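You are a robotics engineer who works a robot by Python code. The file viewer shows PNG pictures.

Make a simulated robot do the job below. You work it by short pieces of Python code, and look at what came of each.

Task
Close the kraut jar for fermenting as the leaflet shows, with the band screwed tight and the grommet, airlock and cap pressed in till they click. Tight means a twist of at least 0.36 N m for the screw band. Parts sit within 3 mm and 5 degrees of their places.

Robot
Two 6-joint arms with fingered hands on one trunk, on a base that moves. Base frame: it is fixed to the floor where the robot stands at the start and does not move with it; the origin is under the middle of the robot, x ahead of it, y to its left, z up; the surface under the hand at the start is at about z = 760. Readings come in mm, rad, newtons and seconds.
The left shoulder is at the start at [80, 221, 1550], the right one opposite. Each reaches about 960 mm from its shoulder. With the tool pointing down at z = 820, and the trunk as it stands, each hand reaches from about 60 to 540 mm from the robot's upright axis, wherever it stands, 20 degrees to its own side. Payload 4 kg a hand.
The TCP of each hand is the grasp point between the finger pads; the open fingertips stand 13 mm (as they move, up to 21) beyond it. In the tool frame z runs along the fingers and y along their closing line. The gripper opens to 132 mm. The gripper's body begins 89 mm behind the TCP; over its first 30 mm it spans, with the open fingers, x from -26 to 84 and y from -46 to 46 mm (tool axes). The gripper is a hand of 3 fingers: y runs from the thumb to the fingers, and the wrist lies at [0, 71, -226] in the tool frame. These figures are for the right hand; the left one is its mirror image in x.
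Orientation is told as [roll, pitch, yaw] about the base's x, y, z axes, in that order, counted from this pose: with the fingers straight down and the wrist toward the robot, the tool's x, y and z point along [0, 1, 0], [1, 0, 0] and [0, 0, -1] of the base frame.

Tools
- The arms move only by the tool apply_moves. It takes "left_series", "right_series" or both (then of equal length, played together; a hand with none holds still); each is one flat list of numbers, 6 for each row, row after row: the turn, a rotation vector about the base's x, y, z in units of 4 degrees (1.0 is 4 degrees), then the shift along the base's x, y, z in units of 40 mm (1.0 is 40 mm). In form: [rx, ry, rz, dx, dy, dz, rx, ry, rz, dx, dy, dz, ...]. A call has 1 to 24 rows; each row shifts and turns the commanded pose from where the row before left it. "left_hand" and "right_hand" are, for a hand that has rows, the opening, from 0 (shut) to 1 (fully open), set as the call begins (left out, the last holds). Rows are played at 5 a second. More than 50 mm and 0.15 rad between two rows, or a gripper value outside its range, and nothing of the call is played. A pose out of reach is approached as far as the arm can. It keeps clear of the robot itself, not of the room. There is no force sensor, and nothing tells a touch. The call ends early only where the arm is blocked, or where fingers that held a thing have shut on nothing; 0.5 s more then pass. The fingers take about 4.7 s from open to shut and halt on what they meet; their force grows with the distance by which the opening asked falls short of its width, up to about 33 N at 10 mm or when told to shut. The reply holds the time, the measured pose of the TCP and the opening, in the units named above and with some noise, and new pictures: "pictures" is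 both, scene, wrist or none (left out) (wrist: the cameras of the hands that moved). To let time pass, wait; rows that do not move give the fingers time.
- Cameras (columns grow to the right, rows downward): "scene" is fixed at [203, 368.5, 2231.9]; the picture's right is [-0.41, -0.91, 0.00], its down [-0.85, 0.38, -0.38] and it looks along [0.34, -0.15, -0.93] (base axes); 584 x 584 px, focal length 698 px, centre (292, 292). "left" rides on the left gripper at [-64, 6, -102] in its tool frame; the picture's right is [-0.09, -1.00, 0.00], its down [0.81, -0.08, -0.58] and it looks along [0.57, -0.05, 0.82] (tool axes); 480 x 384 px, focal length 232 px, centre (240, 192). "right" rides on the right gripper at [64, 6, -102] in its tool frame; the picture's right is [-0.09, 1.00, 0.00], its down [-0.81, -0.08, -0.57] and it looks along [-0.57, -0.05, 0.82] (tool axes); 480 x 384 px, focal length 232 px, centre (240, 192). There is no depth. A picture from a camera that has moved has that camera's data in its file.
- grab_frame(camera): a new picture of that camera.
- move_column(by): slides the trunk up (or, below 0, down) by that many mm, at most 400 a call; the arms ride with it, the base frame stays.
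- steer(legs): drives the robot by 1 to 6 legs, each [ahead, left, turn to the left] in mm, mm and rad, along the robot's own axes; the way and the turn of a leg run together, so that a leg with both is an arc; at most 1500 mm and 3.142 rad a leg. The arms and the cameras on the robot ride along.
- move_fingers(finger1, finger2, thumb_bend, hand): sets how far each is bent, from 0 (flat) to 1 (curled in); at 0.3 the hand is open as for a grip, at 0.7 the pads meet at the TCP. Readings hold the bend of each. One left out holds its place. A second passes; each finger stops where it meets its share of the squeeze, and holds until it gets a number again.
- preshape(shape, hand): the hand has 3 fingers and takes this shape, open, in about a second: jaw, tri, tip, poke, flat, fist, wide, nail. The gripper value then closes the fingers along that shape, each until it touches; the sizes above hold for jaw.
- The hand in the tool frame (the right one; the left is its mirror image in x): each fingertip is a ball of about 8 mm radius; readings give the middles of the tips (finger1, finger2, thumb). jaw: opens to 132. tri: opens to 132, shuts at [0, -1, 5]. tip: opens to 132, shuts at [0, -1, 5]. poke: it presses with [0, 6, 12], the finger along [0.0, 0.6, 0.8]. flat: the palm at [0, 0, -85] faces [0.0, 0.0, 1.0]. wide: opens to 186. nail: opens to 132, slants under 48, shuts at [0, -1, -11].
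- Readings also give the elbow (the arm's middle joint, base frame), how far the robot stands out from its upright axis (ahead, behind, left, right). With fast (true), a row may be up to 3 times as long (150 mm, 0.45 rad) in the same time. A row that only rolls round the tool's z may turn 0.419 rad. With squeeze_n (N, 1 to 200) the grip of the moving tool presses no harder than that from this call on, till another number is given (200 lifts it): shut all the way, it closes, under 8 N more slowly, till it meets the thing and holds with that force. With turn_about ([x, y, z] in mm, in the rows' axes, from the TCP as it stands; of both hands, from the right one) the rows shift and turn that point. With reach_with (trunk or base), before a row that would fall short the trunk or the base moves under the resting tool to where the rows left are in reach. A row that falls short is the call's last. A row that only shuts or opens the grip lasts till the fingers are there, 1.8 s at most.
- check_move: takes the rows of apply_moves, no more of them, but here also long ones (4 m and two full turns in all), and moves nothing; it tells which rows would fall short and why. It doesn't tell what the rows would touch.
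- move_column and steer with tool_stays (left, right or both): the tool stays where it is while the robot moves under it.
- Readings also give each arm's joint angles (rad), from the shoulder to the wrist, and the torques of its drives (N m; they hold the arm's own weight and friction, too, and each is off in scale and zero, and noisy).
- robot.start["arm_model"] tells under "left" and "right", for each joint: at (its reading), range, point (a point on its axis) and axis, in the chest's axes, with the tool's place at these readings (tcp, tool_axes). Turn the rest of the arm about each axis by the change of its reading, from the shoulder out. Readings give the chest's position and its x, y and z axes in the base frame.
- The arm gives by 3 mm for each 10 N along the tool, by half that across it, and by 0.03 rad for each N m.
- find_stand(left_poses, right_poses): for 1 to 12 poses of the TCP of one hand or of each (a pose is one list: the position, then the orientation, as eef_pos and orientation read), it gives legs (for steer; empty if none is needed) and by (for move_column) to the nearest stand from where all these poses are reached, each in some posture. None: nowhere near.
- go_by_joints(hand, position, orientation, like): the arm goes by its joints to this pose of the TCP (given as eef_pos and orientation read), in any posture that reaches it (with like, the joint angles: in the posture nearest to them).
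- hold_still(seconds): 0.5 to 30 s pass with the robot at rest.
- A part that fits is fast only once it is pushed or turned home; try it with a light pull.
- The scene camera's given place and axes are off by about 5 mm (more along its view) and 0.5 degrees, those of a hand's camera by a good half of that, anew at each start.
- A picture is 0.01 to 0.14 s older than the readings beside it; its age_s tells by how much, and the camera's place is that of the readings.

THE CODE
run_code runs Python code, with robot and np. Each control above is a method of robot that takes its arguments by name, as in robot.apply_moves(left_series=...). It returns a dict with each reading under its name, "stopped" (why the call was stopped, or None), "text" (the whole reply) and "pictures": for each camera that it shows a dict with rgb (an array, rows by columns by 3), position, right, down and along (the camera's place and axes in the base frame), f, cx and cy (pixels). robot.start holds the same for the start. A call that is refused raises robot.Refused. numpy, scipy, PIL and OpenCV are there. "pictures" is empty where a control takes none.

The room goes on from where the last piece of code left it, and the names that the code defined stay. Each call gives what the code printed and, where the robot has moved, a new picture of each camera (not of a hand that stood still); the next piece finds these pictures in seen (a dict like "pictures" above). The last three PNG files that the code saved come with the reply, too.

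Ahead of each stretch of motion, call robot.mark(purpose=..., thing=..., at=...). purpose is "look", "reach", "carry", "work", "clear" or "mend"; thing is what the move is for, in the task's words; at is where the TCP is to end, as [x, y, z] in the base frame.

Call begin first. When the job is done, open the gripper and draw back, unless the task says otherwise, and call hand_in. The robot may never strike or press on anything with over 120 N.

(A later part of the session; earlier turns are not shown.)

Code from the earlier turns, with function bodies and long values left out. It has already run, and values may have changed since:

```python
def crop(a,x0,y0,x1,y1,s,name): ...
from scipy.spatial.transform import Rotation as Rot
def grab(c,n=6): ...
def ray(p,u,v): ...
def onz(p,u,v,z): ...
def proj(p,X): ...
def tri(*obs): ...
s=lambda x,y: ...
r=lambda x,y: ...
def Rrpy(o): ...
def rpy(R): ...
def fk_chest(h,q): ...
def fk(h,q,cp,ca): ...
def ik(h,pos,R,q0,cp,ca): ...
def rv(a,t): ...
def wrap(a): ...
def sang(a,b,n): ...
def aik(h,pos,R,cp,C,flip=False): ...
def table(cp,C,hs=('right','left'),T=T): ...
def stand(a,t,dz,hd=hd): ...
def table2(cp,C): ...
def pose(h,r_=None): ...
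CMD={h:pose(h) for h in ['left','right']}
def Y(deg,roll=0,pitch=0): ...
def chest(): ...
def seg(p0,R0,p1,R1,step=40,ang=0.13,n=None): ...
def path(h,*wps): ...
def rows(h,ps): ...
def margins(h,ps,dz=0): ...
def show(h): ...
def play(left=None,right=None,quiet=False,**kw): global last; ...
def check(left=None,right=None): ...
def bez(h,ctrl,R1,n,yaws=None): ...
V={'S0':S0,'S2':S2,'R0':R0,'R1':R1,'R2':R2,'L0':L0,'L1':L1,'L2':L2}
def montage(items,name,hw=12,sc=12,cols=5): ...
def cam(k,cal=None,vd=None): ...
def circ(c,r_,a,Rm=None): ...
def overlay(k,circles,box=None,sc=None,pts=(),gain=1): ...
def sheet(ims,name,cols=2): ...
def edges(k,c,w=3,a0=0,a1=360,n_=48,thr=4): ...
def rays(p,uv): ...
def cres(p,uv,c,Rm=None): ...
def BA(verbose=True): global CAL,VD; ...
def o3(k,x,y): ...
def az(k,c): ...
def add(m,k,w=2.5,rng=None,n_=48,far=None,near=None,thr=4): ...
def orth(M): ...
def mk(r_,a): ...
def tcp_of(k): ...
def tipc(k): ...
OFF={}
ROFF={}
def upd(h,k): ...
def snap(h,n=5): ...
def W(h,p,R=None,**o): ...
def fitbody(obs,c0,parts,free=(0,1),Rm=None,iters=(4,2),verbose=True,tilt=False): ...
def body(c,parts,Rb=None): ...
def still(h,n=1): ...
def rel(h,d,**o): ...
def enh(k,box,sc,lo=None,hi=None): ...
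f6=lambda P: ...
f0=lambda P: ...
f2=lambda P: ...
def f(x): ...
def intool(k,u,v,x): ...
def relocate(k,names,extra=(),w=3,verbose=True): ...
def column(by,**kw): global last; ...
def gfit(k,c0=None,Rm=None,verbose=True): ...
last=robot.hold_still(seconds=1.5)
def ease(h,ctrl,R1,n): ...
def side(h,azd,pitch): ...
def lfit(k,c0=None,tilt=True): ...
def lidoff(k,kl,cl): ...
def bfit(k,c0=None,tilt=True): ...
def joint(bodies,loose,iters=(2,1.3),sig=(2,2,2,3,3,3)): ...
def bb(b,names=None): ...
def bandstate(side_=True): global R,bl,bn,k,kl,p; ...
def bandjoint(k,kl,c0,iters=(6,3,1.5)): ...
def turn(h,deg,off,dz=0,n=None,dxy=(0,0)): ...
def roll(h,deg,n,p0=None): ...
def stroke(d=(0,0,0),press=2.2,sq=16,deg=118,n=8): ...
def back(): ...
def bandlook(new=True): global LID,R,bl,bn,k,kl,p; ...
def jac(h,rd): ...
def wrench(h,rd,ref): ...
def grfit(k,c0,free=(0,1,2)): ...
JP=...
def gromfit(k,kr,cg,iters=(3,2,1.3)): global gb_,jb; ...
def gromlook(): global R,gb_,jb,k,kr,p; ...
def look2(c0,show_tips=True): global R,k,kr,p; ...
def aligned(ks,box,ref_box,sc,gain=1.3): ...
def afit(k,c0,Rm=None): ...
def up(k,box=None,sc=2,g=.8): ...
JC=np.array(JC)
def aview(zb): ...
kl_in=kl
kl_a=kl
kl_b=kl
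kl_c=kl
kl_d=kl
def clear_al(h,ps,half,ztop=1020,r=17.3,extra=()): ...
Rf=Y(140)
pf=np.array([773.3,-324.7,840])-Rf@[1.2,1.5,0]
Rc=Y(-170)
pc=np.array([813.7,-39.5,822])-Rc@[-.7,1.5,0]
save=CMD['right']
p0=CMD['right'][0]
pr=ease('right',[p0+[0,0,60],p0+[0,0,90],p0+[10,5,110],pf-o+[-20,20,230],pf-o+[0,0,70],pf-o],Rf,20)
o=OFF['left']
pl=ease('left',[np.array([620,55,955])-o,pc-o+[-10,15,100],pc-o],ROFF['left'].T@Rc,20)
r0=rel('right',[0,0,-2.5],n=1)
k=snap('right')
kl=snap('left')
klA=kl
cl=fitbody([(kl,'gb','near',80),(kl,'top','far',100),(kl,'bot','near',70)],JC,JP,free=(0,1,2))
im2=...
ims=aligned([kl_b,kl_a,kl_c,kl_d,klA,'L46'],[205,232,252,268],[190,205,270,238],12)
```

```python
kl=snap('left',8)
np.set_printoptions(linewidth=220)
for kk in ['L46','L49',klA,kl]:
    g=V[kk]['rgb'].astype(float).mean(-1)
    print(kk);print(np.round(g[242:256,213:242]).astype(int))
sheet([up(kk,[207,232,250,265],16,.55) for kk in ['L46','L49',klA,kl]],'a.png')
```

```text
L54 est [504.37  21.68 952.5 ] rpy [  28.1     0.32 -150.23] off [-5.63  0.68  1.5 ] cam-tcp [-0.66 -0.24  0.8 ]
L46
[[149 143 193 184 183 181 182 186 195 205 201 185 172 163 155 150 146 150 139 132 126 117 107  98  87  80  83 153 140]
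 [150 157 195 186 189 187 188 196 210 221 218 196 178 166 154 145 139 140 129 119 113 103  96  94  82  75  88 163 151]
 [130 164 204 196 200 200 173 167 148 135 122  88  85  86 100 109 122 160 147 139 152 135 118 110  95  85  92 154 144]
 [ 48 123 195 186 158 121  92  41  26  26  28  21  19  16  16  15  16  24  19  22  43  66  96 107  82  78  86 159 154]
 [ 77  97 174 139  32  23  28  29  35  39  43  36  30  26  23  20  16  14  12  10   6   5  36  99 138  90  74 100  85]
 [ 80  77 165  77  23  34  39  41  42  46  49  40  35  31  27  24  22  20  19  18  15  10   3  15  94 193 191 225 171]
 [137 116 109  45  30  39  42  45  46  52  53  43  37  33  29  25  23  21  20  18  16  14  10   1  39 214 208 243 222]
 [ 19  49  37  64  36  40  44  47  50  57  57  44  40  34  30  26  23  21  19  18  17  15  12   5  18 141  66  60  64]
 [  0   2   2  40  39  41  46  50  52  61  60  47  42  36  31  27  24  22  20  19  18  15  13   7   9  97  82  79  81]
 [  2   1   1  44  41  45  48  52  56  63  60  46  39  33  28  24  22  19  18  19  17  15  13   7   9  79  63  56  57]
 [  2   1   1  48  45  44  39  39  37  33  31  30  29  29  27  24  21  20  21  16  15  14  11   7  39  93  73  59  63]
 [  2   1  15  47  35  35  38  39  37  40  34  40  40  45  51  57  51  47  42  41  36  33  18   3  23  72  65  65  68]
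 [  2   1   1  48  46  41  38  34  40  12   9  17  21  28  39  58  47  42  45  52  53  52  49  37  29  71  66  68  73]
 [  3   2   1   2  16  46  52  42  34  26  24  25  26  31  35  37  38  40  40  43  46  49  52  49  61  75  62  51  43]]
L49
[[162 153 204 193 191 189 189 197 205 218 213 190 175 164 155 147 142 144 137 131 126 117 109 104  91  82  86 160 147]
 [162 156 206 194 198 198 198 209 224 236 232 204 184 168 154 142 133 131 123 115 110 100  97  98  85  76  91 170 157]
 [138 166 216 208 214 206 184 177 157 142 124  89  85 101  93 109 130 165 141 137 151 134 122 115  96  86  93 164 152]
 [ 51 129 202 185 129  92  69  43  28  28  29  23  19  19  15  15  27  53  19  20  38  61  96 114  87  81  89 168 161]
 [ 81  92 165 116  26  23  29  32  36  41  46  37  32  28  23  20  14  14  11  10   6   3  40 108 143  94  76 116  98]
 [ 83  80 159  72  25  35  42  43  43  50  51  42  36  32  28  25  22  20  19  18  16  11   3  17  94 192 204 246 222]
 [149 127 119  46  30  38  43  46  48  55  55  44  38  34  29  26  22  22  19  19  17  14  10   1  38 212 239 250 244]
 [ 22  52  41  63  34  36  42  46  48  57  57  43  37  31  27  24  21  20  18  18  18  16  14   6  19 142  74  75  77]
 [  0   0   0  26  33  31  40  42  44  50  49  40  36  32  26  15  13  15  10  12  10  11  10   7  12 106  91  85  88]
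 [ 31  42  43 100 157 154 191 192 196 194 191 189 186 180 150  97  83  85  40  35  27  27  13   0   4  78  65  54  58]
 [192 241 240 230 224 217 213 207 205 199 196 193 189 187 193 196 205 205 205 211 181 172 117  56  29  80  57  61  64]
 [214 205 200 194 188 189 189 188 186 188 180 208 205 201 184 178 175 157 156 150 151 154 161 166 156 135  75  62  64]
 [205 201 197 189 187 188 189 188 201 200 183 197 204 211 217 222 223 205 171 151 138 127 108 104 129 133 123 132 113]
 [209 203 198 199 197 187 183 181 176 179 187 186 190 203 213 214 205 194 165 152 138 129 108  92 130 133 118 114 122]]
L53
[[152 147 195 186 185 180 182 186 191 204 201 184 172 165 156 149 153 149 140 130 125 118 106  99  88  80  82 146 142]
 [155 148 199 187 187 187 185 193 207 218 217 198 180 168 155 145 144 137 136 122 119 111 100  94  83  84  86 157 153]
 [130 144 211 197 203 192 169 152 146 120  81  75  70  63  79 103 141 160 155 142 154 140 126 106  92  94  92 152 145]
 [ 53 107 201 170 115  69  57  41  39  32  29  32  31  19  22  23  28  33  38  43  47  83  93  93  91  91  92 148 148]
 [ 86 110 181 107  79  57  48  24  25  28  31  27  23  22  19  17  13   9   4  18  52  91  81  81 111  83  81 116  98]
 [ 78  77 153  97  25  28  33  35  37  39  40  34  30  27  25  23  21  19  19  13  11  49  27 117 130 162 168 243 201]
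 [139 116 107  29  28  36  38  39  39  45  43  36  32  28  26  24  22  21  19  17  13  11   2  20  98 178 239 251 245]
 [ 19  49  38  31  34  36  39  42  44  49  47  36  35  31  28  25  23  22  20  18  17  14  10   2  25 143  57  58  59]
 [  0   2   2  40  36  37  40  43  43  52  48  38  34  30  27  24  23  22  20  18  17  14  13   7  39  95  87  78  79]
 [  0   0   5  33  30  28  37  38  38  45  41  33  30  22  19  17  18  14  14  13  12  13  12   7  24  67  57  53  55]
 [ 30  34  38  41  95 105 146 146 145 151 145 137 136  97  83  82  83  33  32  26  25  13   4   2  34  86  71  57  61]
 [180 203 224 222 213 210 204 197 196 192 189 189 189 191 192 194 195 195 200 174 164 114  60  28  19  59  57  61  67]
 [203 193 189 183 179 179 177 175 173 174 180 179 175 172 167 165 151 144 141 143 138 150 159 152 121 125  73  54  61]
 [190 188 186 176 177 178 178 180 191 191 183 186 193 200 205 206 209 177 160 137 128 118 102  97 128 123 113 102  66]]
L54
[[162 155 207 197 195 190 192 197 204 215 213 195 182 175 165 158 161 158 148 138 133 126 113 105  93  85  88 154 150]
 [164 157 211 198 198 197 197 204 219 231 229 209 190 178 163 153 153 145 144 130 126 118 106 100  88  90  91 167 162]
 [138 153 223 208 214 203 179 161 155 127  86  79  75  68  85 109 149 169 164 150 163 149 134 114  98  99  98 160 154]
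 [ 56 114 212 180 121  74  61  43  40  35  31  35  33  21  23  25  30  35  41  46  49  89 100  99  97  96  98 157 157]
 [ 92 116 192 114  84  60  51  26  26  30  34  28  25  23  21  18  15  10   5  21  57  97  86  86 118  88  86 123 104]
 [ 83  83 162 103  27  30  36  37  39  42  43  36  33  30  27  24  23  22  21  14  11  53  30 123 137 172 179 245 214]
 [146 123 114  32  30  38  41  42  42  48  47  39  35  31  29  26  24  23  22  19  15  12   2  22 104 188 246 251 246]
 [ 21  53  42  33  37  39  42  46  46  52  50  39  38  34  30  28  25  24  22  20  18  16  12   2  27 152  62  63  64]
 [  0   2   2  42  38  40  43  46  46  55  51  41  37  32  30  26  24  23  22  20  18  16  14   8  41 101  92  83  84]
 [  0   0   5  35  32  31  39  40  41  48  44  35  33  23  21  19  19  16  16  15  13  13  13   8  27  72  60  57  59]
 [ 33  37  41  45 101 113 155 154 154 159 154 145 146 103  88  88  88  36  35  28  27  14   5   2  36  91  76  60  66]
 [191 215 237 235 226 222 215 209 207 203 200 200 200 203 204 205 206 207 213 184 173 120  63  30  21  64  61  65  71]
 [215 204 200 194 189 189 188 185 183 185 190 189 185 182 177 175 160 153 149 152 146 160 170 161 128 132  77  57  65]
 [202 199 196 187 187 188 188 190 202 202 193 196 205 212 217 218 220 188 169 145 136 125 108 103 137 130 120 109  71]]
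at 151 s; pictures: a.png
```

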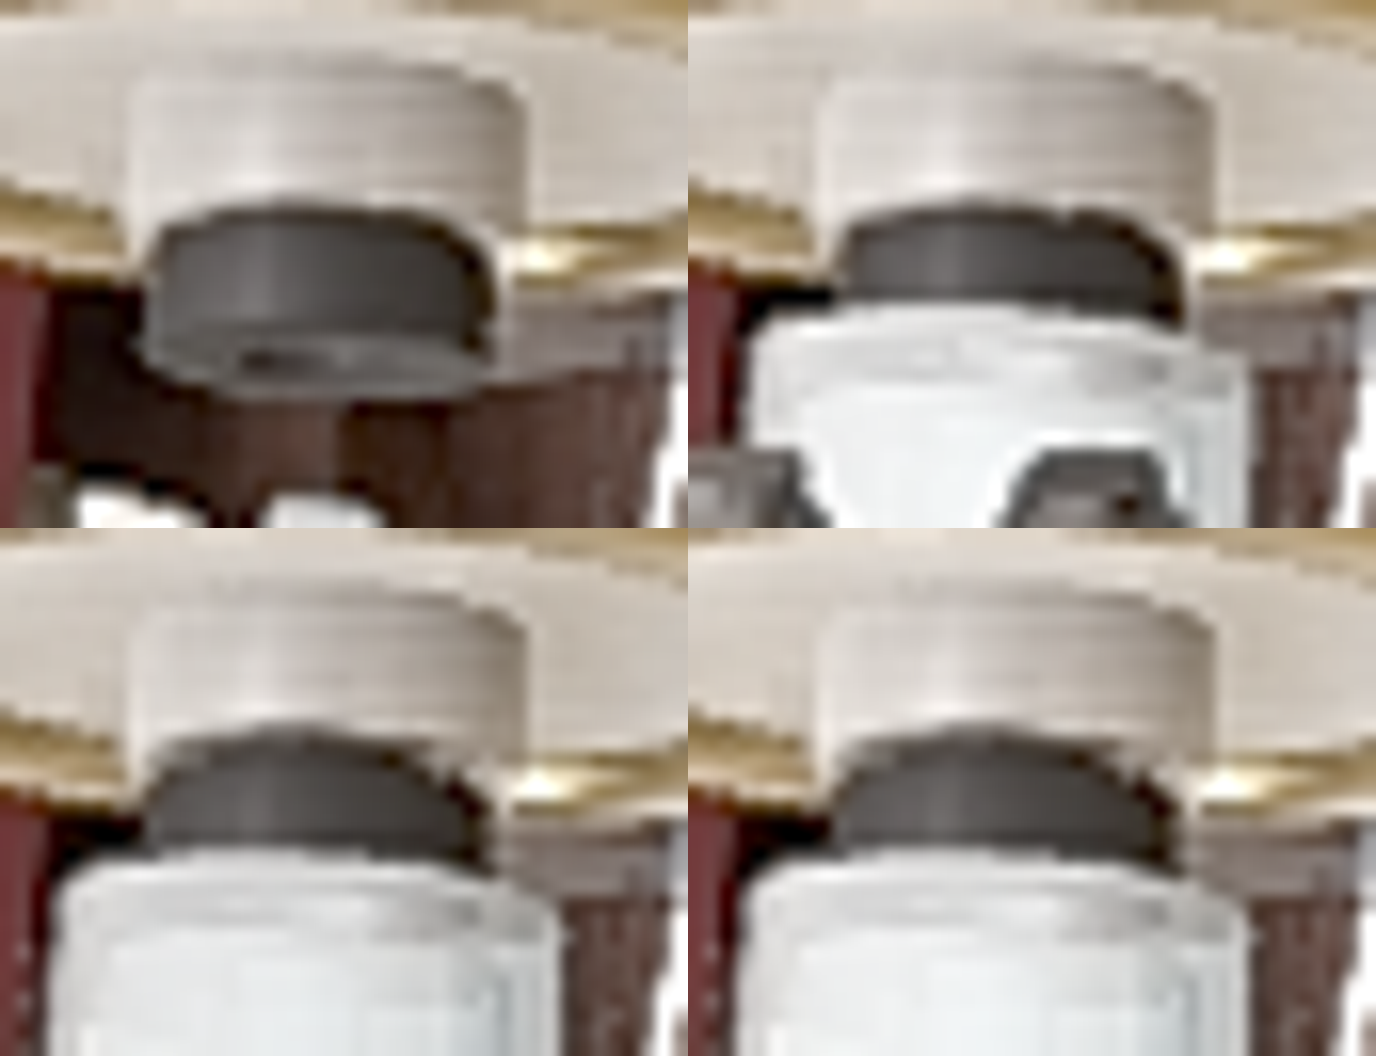

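```python
robot.mark(purpose='mend',thing='grommet',at=[579.3,-110.6,984])
Rg=r0[0][1]
pg=np.array([579.3,-110.6,984.5])-[-4.4,4.3,3.5]
play(right=ease('right',[pg+[0,0,55],pg+[0,0,35],pg],Rg,7),right_hand=0.36)
k=snap('right');kl=snap('left')
p,R=tcp_of(k)
sheet([overlay(k,tipc(k)+[[*(p+R@[0,3.3,-40]),17.3,R]],box=[150,60,330,290],sc=4),up(kl,[180,205,275,335],7)],'a.png')
```

```text
right t 152.8 pos [ 576.9 -111.2  982.8] err [-6.8  3.7  1.8] rot err deg [0.   0.05 0.1 ] yaw 136.4 w 47.4 stopped None chest z 1414.8
   tips [[11.8, 31.4, 6.0], [-12.2, 32.5, 4.9], [-0.1, -32.7, 3.1]] bend [0.55, 0.56, 0.55] q [-0.559, 0.115, 0.0, 2.068, -0.583, -1.784, -2.307] tau [1.37, 11.29, -0.04, 5.16, -0.39, 0.41, 0.26]
R61 est [ 576.2  -111.27  983.21] rpy [ -0.27  -2.22 136.35] off [-7.5   3.63  2.21] cam-tcp [-1.4  -0.13  0.82]
L55 est [504.46  21.68 952.33] rpy [  28.03    0.31 -150.26] off [-5.54  0.68  1.33] cam-tcp [-0.68 -0.23  0.86]
at 153 s; pictures: scene, right, a.png
```

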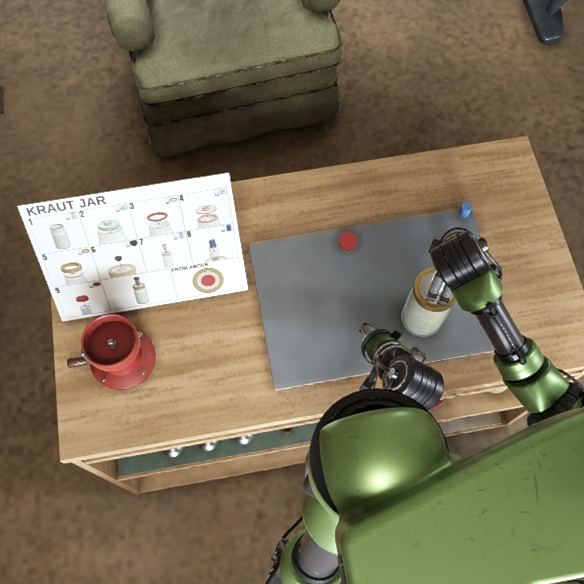

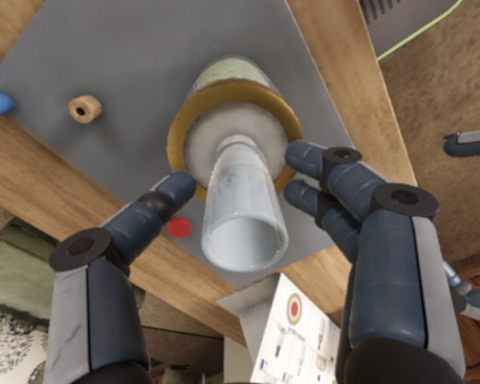

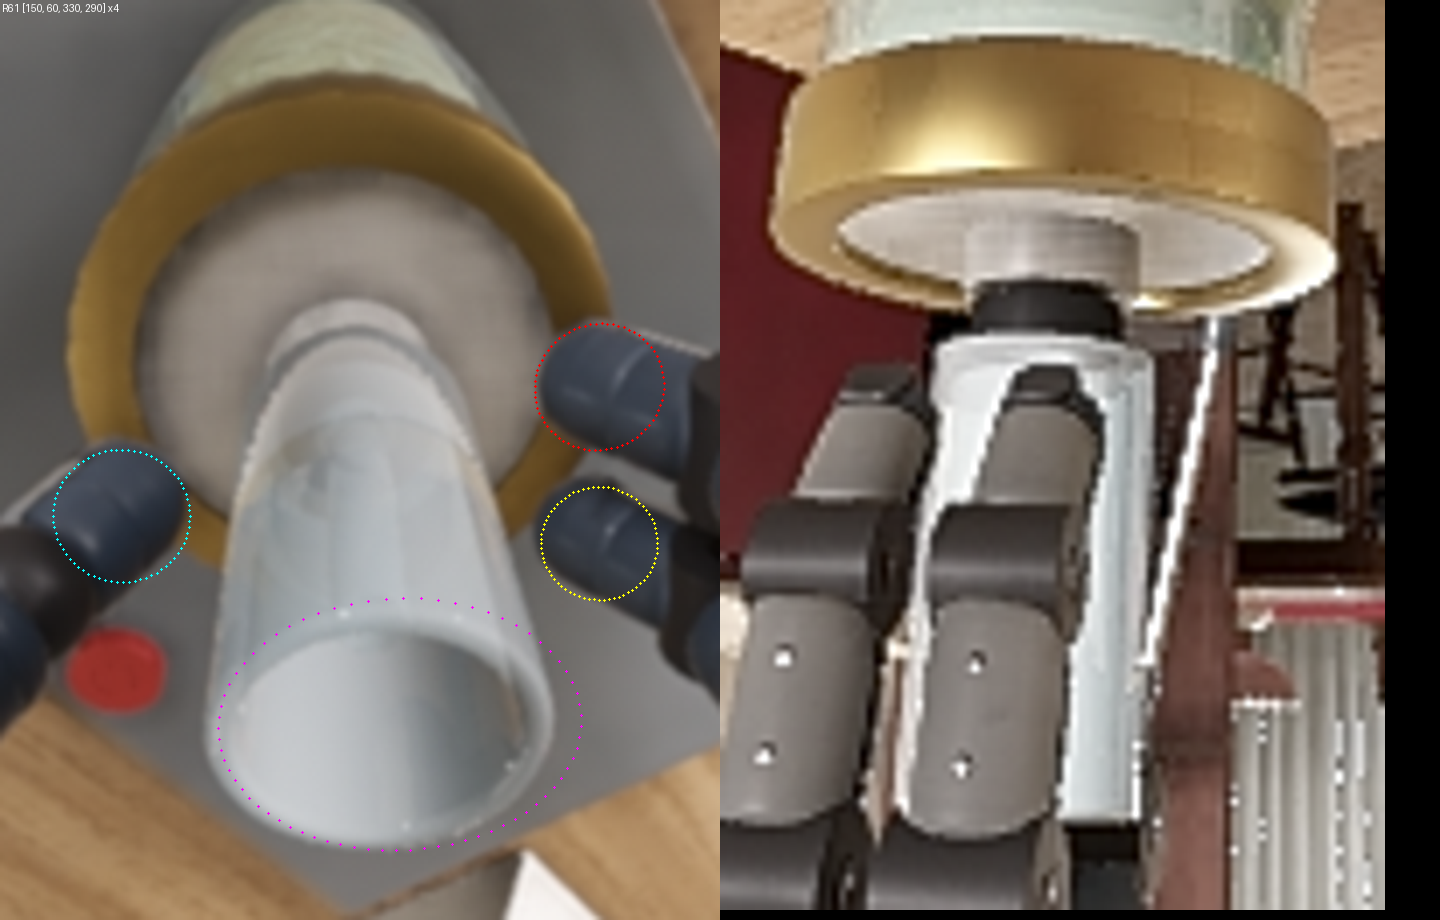

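```python
REF0=last
r1=rel('right',[2.4,0.2,0.5],n=1)
play(right=r1*5,right_hand=0,squeeze_n=22)
print('wrench',wrench('right',last,REF0))
k=snap('right');kl=snap('left');kl_e=kl
sheet(aligned([klA,kl],[200,228,255,300],[190,205,270,238],12),'a.png')
```

```text
right t 154.3 pos [ 578.7 -110.6  982.8] err [-7.4  4.1  1.3] rot err deg [0.   0.05 0.1 ] yaw 136.4 w 24.6 stopped None chest z 1414.8
   tips [[11.9, 20.5, 6.6], [-12.6, 19.0, 4.9], [0.7, -21.8, 3.7]] bend [0.63, 0.63, 0.62] q [-0.559, 0.122, 0.0, 2.059, -0.583, -1.784, -2.307] tau [1.27, 10.75, 0.27, 5.2, -0.46, 0.44, 0.29]
wrench [-1.45 -0.1  -0.75 -0.06 -0.41  0.03]
R62 est [ 579.56 -110.71  983.45] rpy [ -0.25  -2.17 136.34] off [-6.54  3.99  1.95] cam-tcp [ 1.72 -0.21  1.29]
L56 est [504.56  21.68 952.23] rpy [  28.03    0.31 -150.26] off [-5.44  0.68  1.23] cam-tcp [-0.69 -0.24  0.87]
at 154 s; pictures: scene, right, a.png
```

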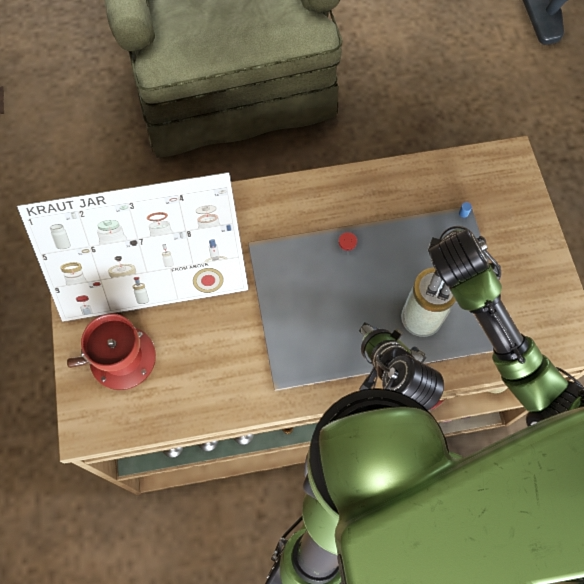

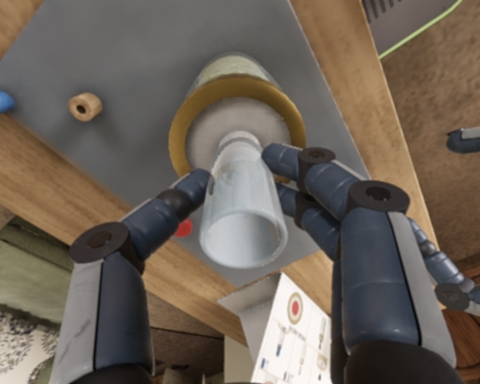

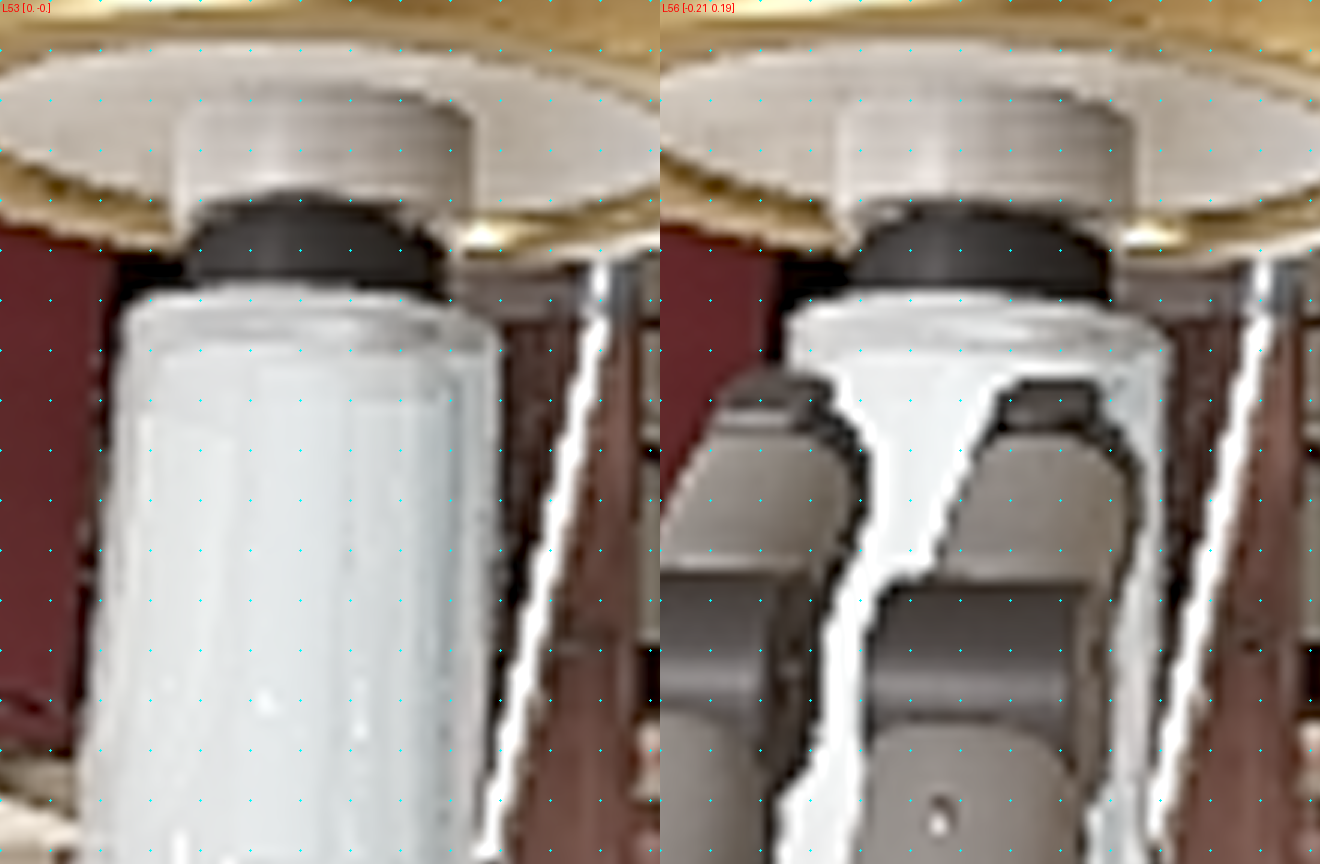

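```python
REF=last
play(right=rel('right',[0,0,7],n=3))
print('wrench',wrench('right',last,REF))
k=snap('right');kl=snap('left')
sheet(aligned([kl_e,kl],[200,228,255,300],[190,205,270,238],12),'a.png')
```

```text
right t 155.5 pos [ 580.3 -111.3  990.8] err [-5.8  3.4  2.3] rot err deg [0.   0.05 0.1 ] yaw 136.4 w 24.9 stopped None chest z 1414.8
   tips [[11.9, 20.5, 6.6], [-12.6, 19.0, 4.9], [0.7, -21.8, 3.7]] bend [0.63, 0.63, 0.62] q [-0.559, 0.133, 0.0, 2.066, -0.586, -1.799, -2.316] tau [0.85, 11.84, 0.4, 5.93, -0.44, 0.31, 0.27]
wrench [-0.11  1.21  2.99 -0.14  0.24 -0.09]
R63 est [ 580.05 -110.39  990.64] rpy [ -0.29  -2.18 136.34] off [-6.05  4.31  2.14] cam-tcp [-0.51  1.81 -0.32]
L57 est [504.46  21.78 952.34] rpy [  28.09    0.31 -150.28] off [-5.54  0.78  1.34] cam-tcp [-0.67 -0.24  0.89]
at 155 s; pictures: scene, right, a.png
```

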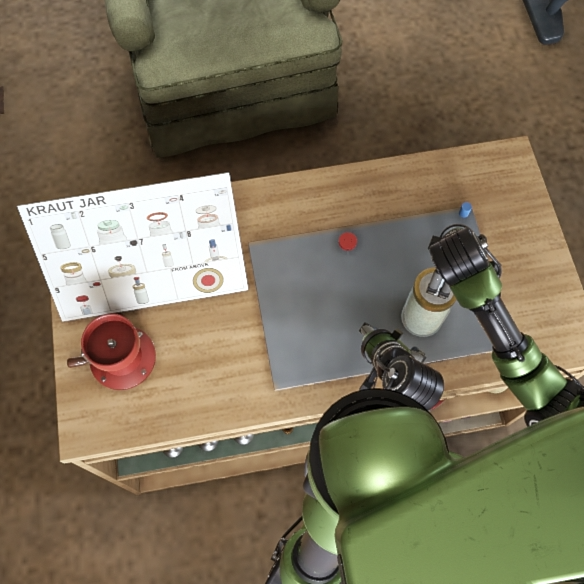

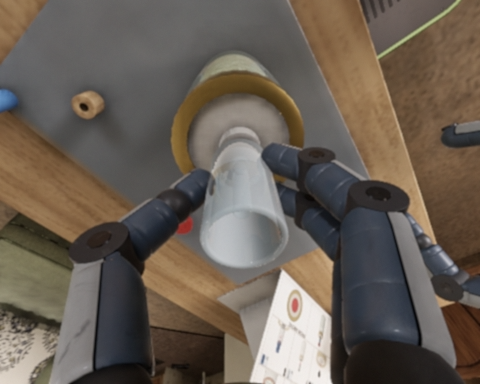

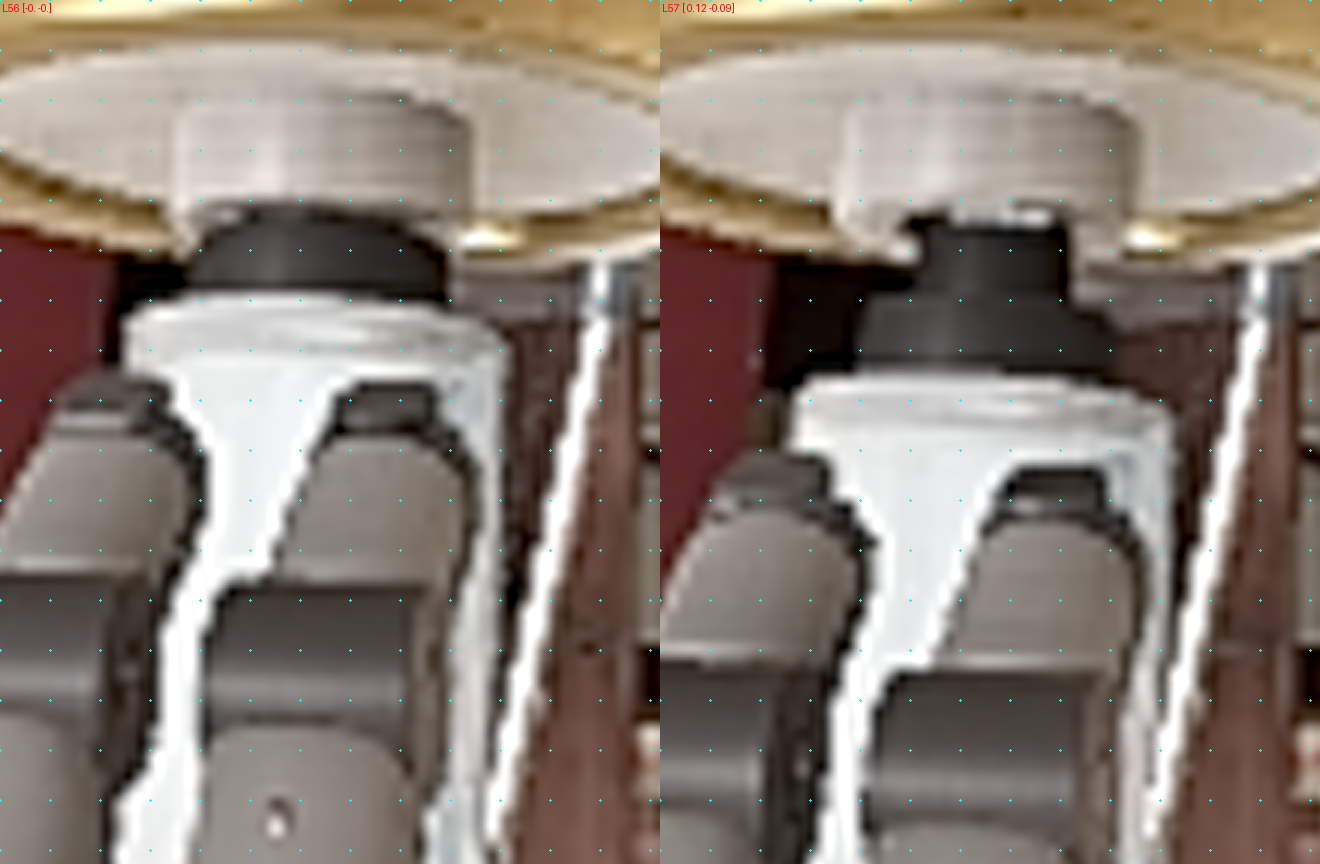

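```python
p0=CMD['right'][0]
play(right=path('right',(p0+[-1.2,-0.1,-.5],None,dict(n=1)),(p0+[-1.3,-0.1,-6.5],None,dict(n=3))))
print('wrench',wrench('right',last,REF))
k=snap('right');kl=snap('left')
sheet(aligned([kl_e,kl],[200,228,255,300],[190,205,270,238],12),'a.png')
```

```text
right t 156.8 pos [ 579.3 -109.9  984.5] err [-5.5  4.9  2.5] rot err deg [-0.04  0.01  0.1 ] yaw 136.4 w 24.9 stopped None chest z 1414.8
   tips [[11.9, 20.5, 6.6], [-12.6, 19.0, 4.9], [0.7, -21.8, 3.7]] bend [0.63, 0.63, 0.62] q [-0.56, 0.122, 0.0, 2.063, -0.585, -1.785, -2.307] tau [0.94, 10.75, -0.02, 5.43, -0.34, 0.39, 0.27]
wrench [-0.93  0.48  0.48  0.01 -0.12  0.06]
R64 est [ 579.14 -110.26  985.01] rpy [ -0.22  -2.16 136.34] off [-5.66  4.54  3.01] cam-tcp [-0.31 -0.72  1.03]
L58 est [504.36  21.78 952.34] rpy [  28.09    0.31 -150.28] off [-5.64  0.78  1.34] cam-tcp [-0.67 -0.24  0.89]
at 157 s; pictures: scene, right, a.png
```

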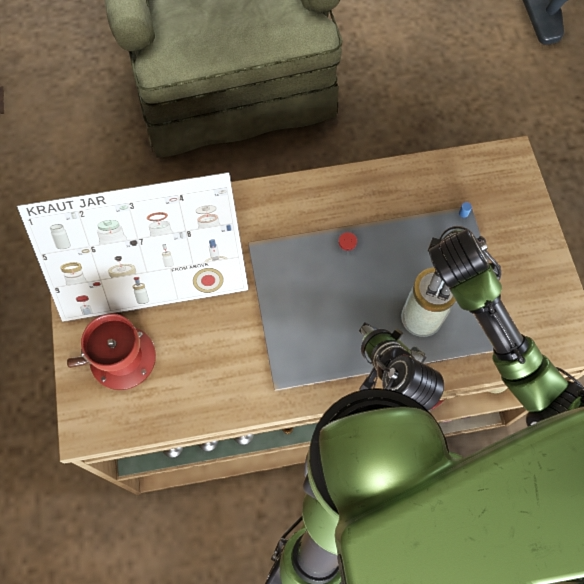

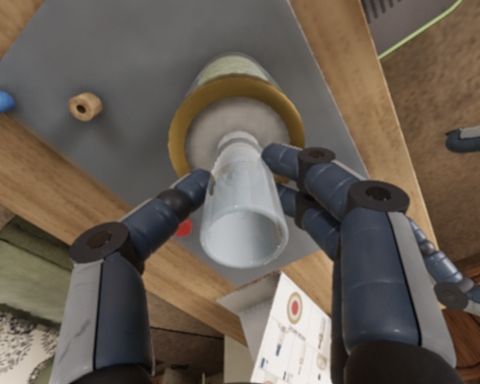

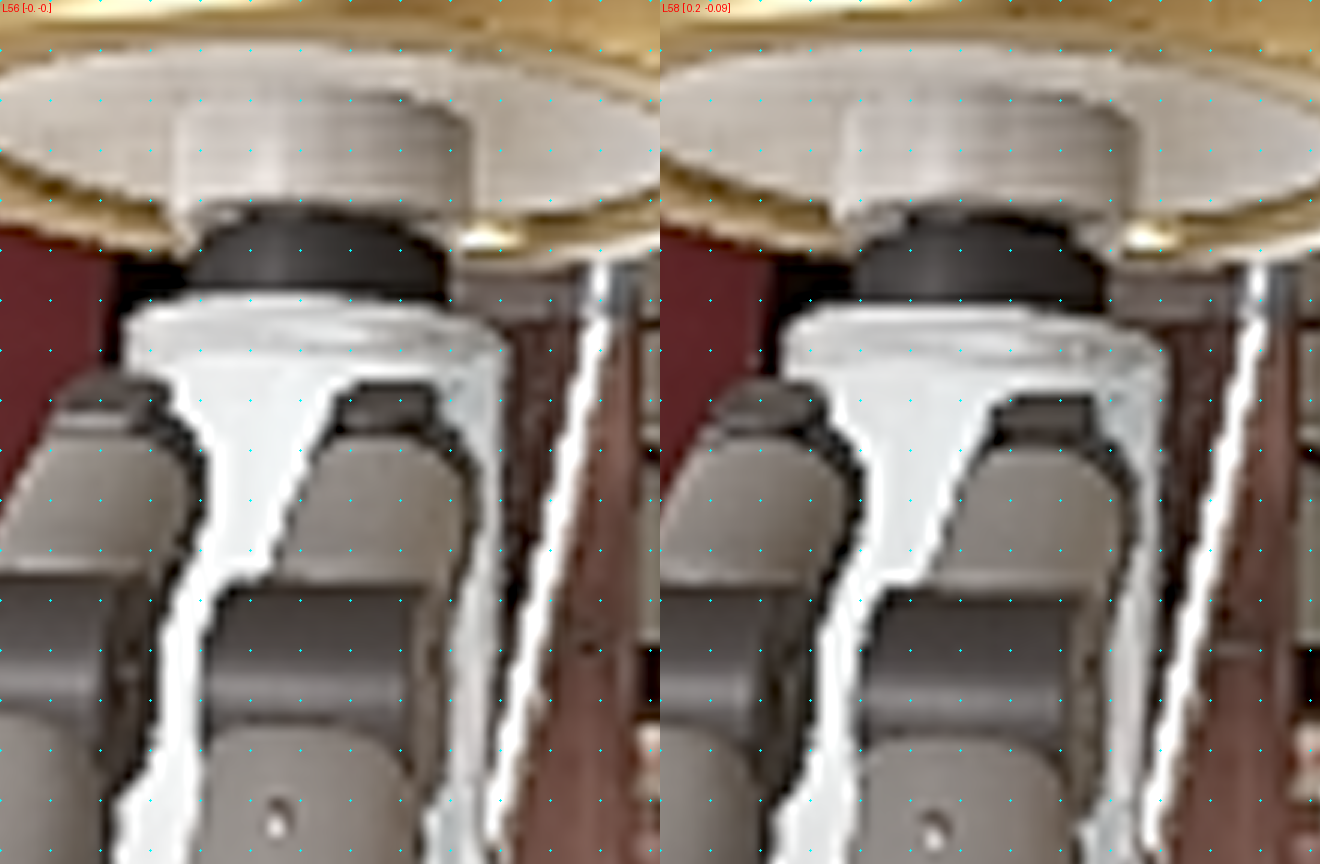

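```python
robot.mark(purpose='work',thing='grommet',at=[579.3,-110.4,981])
REF=last
p0=CMD['right'][0];pfree=p0.copy()
play(right=path('right',(p0+[-1.3,-0.3,-15.5],None,dict(n=6))),right_hand=0,squeeze_n=32)
print('wrench',wrench('right',last,REF))
k=snap('right');kl=snap('left');kl_f=kl
sheet(aligned([kl_b,kl],[200,228,255,300],[190,205,270,238],12),'a.png')
```

```text
right t 158.3 pos [ 579.2 -108.6  979.7] err [-4.3  6.5 13.2] rot err deg [ 0.02 -0.6  -0.03] yaw 136.2 w 27.8 stopped None chest z 1415.6
   tips [[12.0, 17.0, 5.0], [-12.1, 18.0, 3.9], [-0.4, -22.1, 3.0]] bend [0.64, 0.64, 0.61] q [-0.56, 0.112, 0.0, 2.053, -0.583, -1.761, -2.292] tau [0.36, -0.05, 0.24, -3.25, 1.18, -1.2, 0.26]
wrench [ -0.79   1.44 -24.85   0.04   0.29  -0.1 ]
R65 est [ 579.2  -109.15  979.31] rpy [ -0.75  -1.72 136.32] off [-4.3   5.95 12.81] cam-tcp [-0.   -1.1  -0.77]
L59 est [503.43  22.61 953.16] rpy [  28.1     0.49 -150.26] off [-6.57  1.61  2.16] cam-tcp [-1.35  1.01  0.33]
at 158 s; pictures: scene, right, a.png
```

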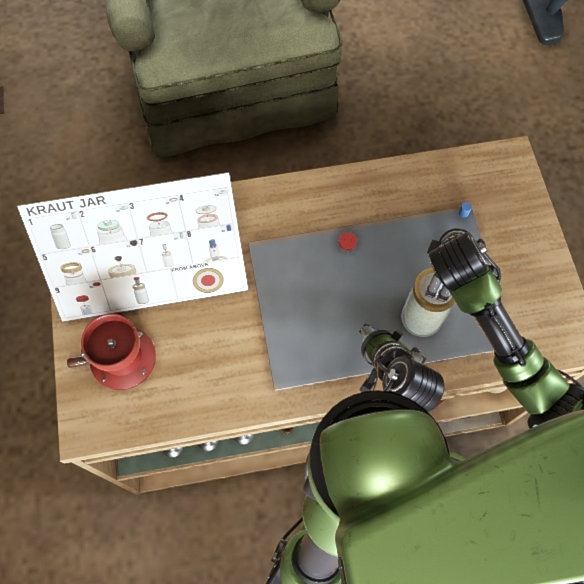

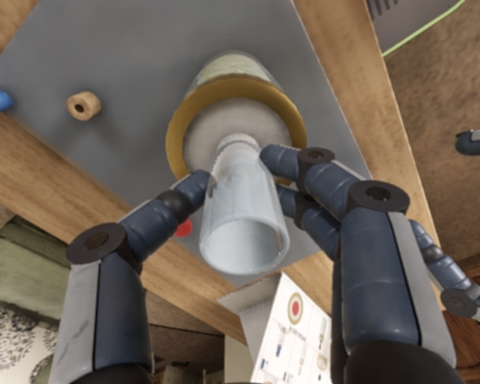

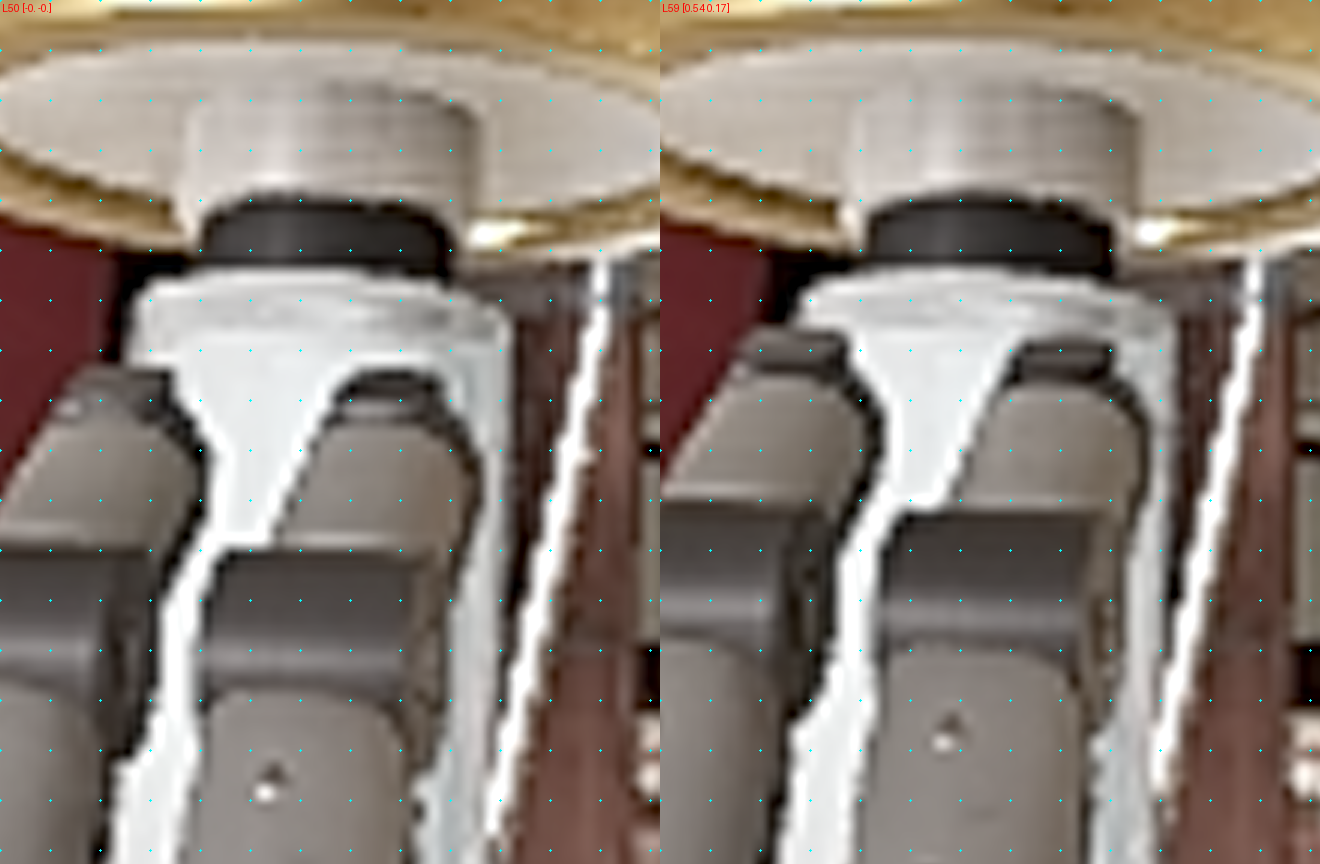

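```python
p0=CMD['right'][0]
play(right=path('right',(p0+[-.3,-0.5,-3.5],None,dict(n=2))))
print('wrench',wrench('right',last,REF))
play(right=path('right',([585.0,-114.5,980.0],None,dict(n=5))))
print('wrench',wrench('right',last,REF))
k=snap('right');kl=snap('left');kl_g=kl
sheet(aligned([kl_f,kl],[200,228,255,300],[190,205,270,238],12),'a.png')
```

```text
right t 159.0 pos [ 579.  -108.5  979.7] err [-4.2  7.1 16.7] rot err deg [ 0.06 -0.72  0.02] yaw 136.3 w 28.2 stopped None chest z 1415.6
   tips [[11.0, 18.4, 4.2], [-12.1, 18.0, 3.9], [0.6, -21.4, 2.2]] bend [0.64, 0.65, 0.6] q [-0.559, 0.108, 0.0, 2.054, -0.583, -1.758, -2.29] tau [1.15, -3.04, -0.49, -5.71, 1.22, -1.47, 0.14]
wrench [ -0.16  -0.49 -31.94   0.15   0.38  -0.06]
right t 160.2 pos [ 579.2 -108.8  981.7] err [-5.8  5.7  1.7] rot err deg [-0.2   0.09  0.16] yaw 136.4 w 27.5 stopped None chest z 1415.0
   tips [[12.4, 19.1, 4.8], [-12.1, 18.0, 3.9], [0.0, -20.5, 1.7]] bend [0.64, 0.64, 0.61] q [-0.559, 0.119, 0.0, 2.054, -0.581, -1.778, -2.304] tau [2.46, 12.19, -0.26, 6.04, -1.01, 0.47, 0.18]
wrench [ 2.56 -2.81  3.07  0.1   0.57 -0.16]
R66 est [ 579.17 -109.03  981.73] rpy [ -0.2   -2.19 136.41] off [-5.83  5.47  1.73] cam-tcp [-0.06 -0.46  0.07]
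L60 est [504.43  22.24 953.15] rpy [  28.07    0.28 -150.2 ] off [-5.57  1.24  2.15] cam-tcp [-0.74  0.27  0.49]
at 160 s; pictures: scene, a.png
```

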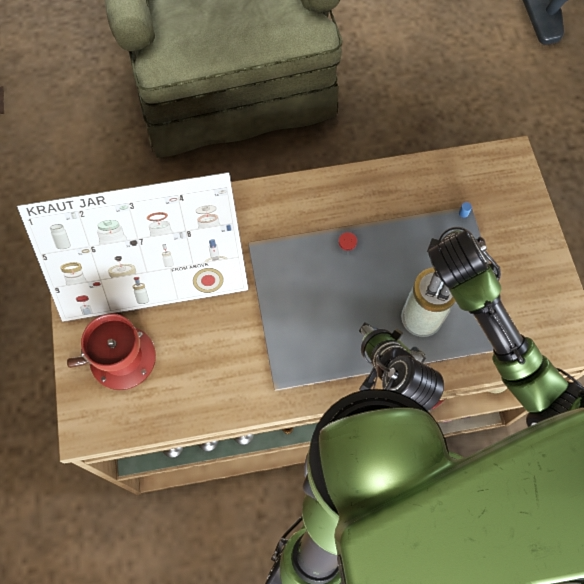

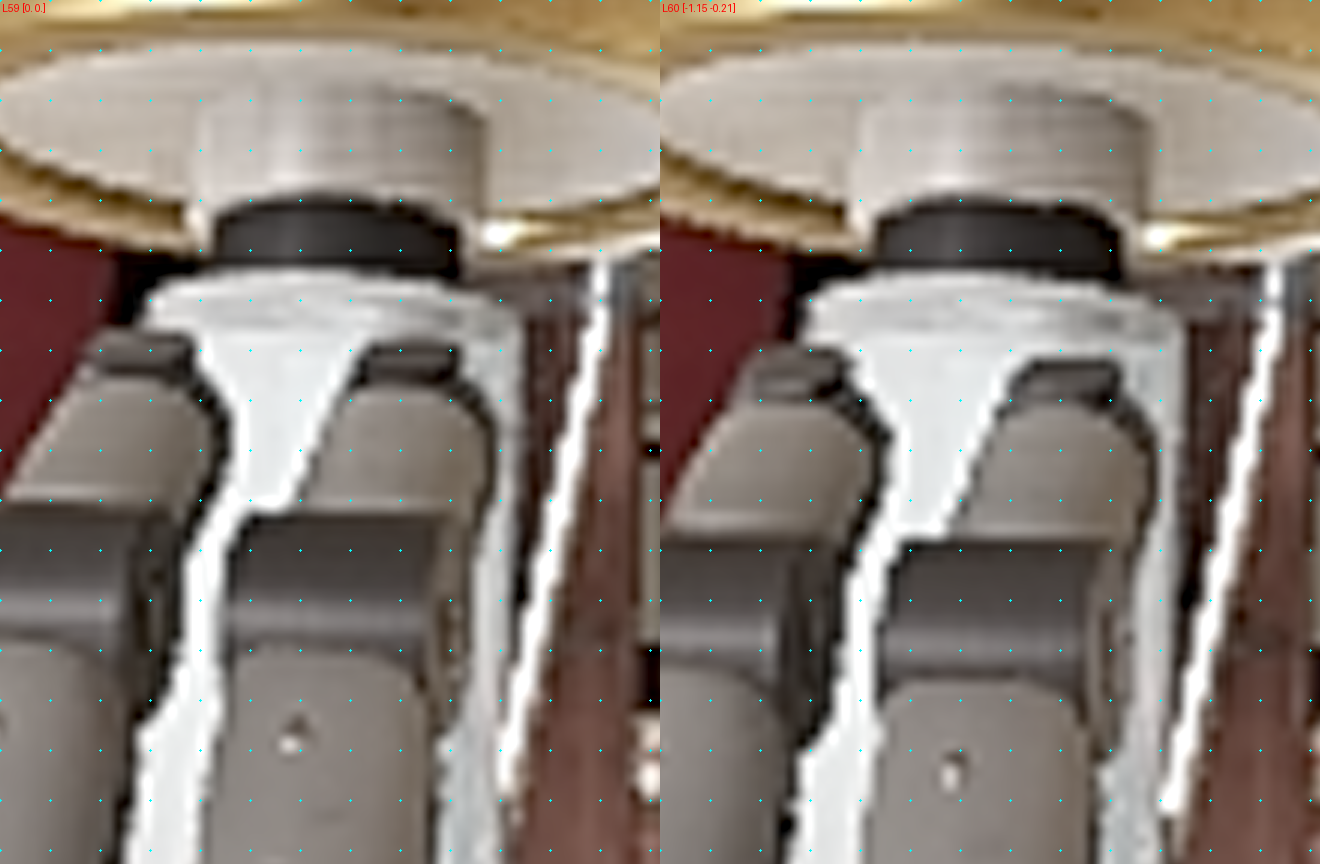

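```python
play(right=rel('right',[0,0.9,1.0],n=1)*2)
print('wrench',wrench('right',last,REF))
k=snap('right');kl=snap('left');kl_h=kl
sheet(aligned([kl_g,kl],[200,228,255,300],[190,205,270,238],12),'a.png')
def dark(kk):
    g=V[kk]['rgb'].astype(float).mean(-1);row=g[247,205:250];c0=int(round(205+np.mean(np.where(row<70)[0])))
    pr_=g[242:256,c0-5:c0+2].mean(1);return round(float(np.clip((170-pr_)/145,0,1)[1:].sum()),2)
print([(kk,dark(kk)) for kk in [kl_a,kl_b,kl_c,kl_d,klA,kl_f,kl_g,kl_h]])
```

```text
right t 160.6 pos [ 579.3 -108.7  981.9] err [-5.7  4.9  0.9] rot err deg [-0.16  0.13  0.05] yaw 136.3 w 27.4 stopped None chest z 1414.9
   tips [[12.4, 19.1, 4.8], [-12.1, 18.0, 3.9], [0.0, -20.5, 1.7]] bend [0.64, 0.64, 0.61] q [-0.56, 0.12, 0.0, 2.054, -0.583, -1.78, -2.302] tau [0.65, 13.47, -0.02, 6.74, -0.8, 0.68, 0.5]
wrench [ 2.21  2.13  4.76 -0.57  0.29 -0.42]
R67 est [ 579.25 -108.92  981.96] rpy [ -0.18  -2.23 136.33] off [-5.75  4.68  0.96] cam-tcp [-0.11 -0.43  0.11]
L61 est [504.72  21.84 953.23] rpy [  28.06    0.28 -150.2 ] off [-5.28  0.84  2.23] cam-tcp [-0.76  0.28  0.46]
[('L49', 6.31), ('L50', 6.0), ('L51', 6.17), ('L52', 6.36), ('L53', 7.82), ('L59', 6.14), ('L60', 6.03), ('L61', 5.95)]
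at 161 s; pictures: scene, a.png
```

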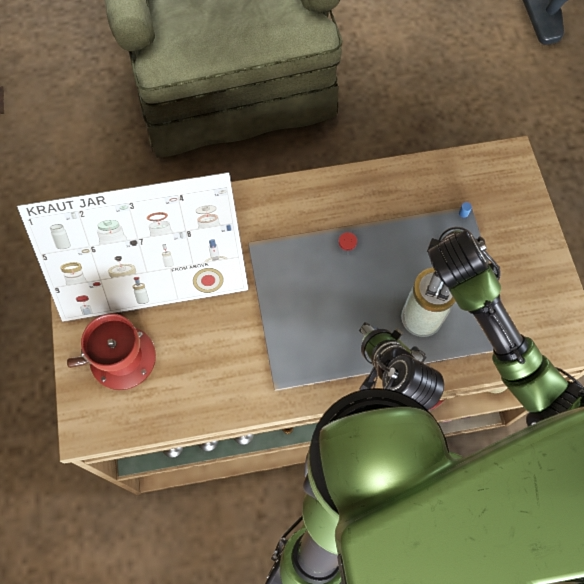

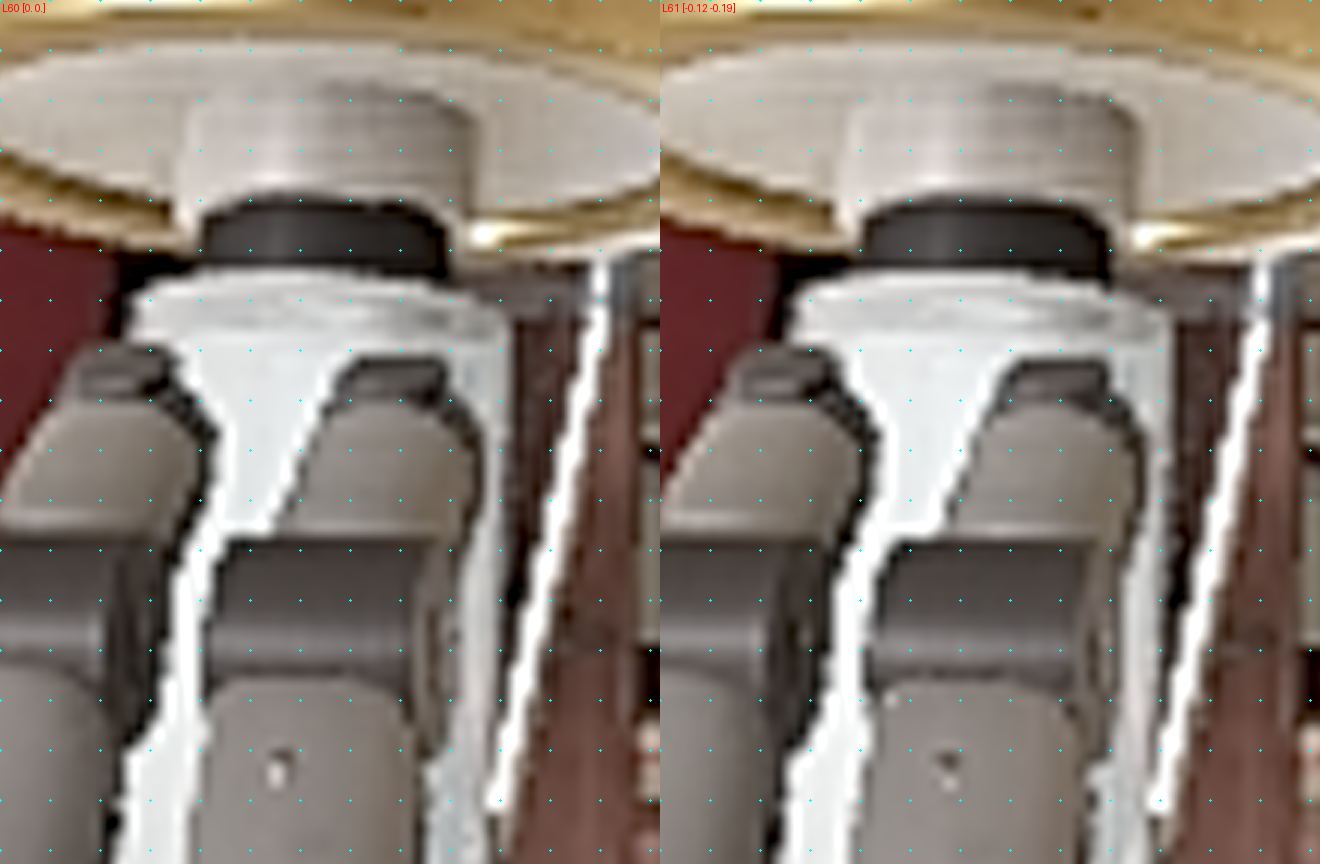

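```python
robot.mark(purpose='clear',thing='airlock',at=[587,-119,1051])
play(right=rel('right',[0,0,-4],n=2))
play(right=still('right',1),right_hand=0.40)
k=snap('right');kl=snap('left');kl_i=kl
print(dark(kl))
sheet(aligned([kl_h,kl],[200,228,255,300],[190,205,270,238],12),'a.png')
```

```text
right t 161.6 pos [ 579.3 -108.4  981.5] err [-5.7  5.2  4.5] rot err deg [-0.12  0.01  0.04] yaw 136.3 w 27.5 stopped None chest z 1415.9
   tips [[12.4, 19.1, 4.8], [-12.2, 17.9, 4.6], [0.3, -21.8, 3.6]] bend [0.64, 0.64, 0.61] q [-0.56, 0.119, 0.0, 2.053, -0.583, -1.777, -2.3] tau [0.49, 10.8, 0.33, 4.35, -0.12, 0.59, 0.46]
right t 162.7 pos [ 580.2 -106.6  979.2] err [-4.8  7.   2.2] rot err deg [-0.12  0.01  0.04] yaw 136.3 w 52.6 stopped None chest z 1416.4
   tips [[11.9, 35.6, 5.2], [-12.0, 34.2, 5.3], [0.2, -35.2, 4.2]] bend [0.54, 0.55, 0.54] q [-0.564, 0.117, 0.0, 2.049, -0.583, -1.773, -2.295] tau [0.73, 10.79, -0.5, 5.99, -0.5, 0.33, 0.28]
R68 est [ 580.16 -107.92  979.33] rpy [ -0.26  -2.12 136.36] off [-4.84  5.68  2.33] cam-tcp [-0.09 -2.64  0.27]
L62 est [504.44  22.14 953.05] rpy [  28.07    0.23 -150.2 ] off [-5.56  1.14  2.05] cam-tcp [-0.72  0.28  0.5 ]
9.57
at 163 s; pictures: scene, right, a.png
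```

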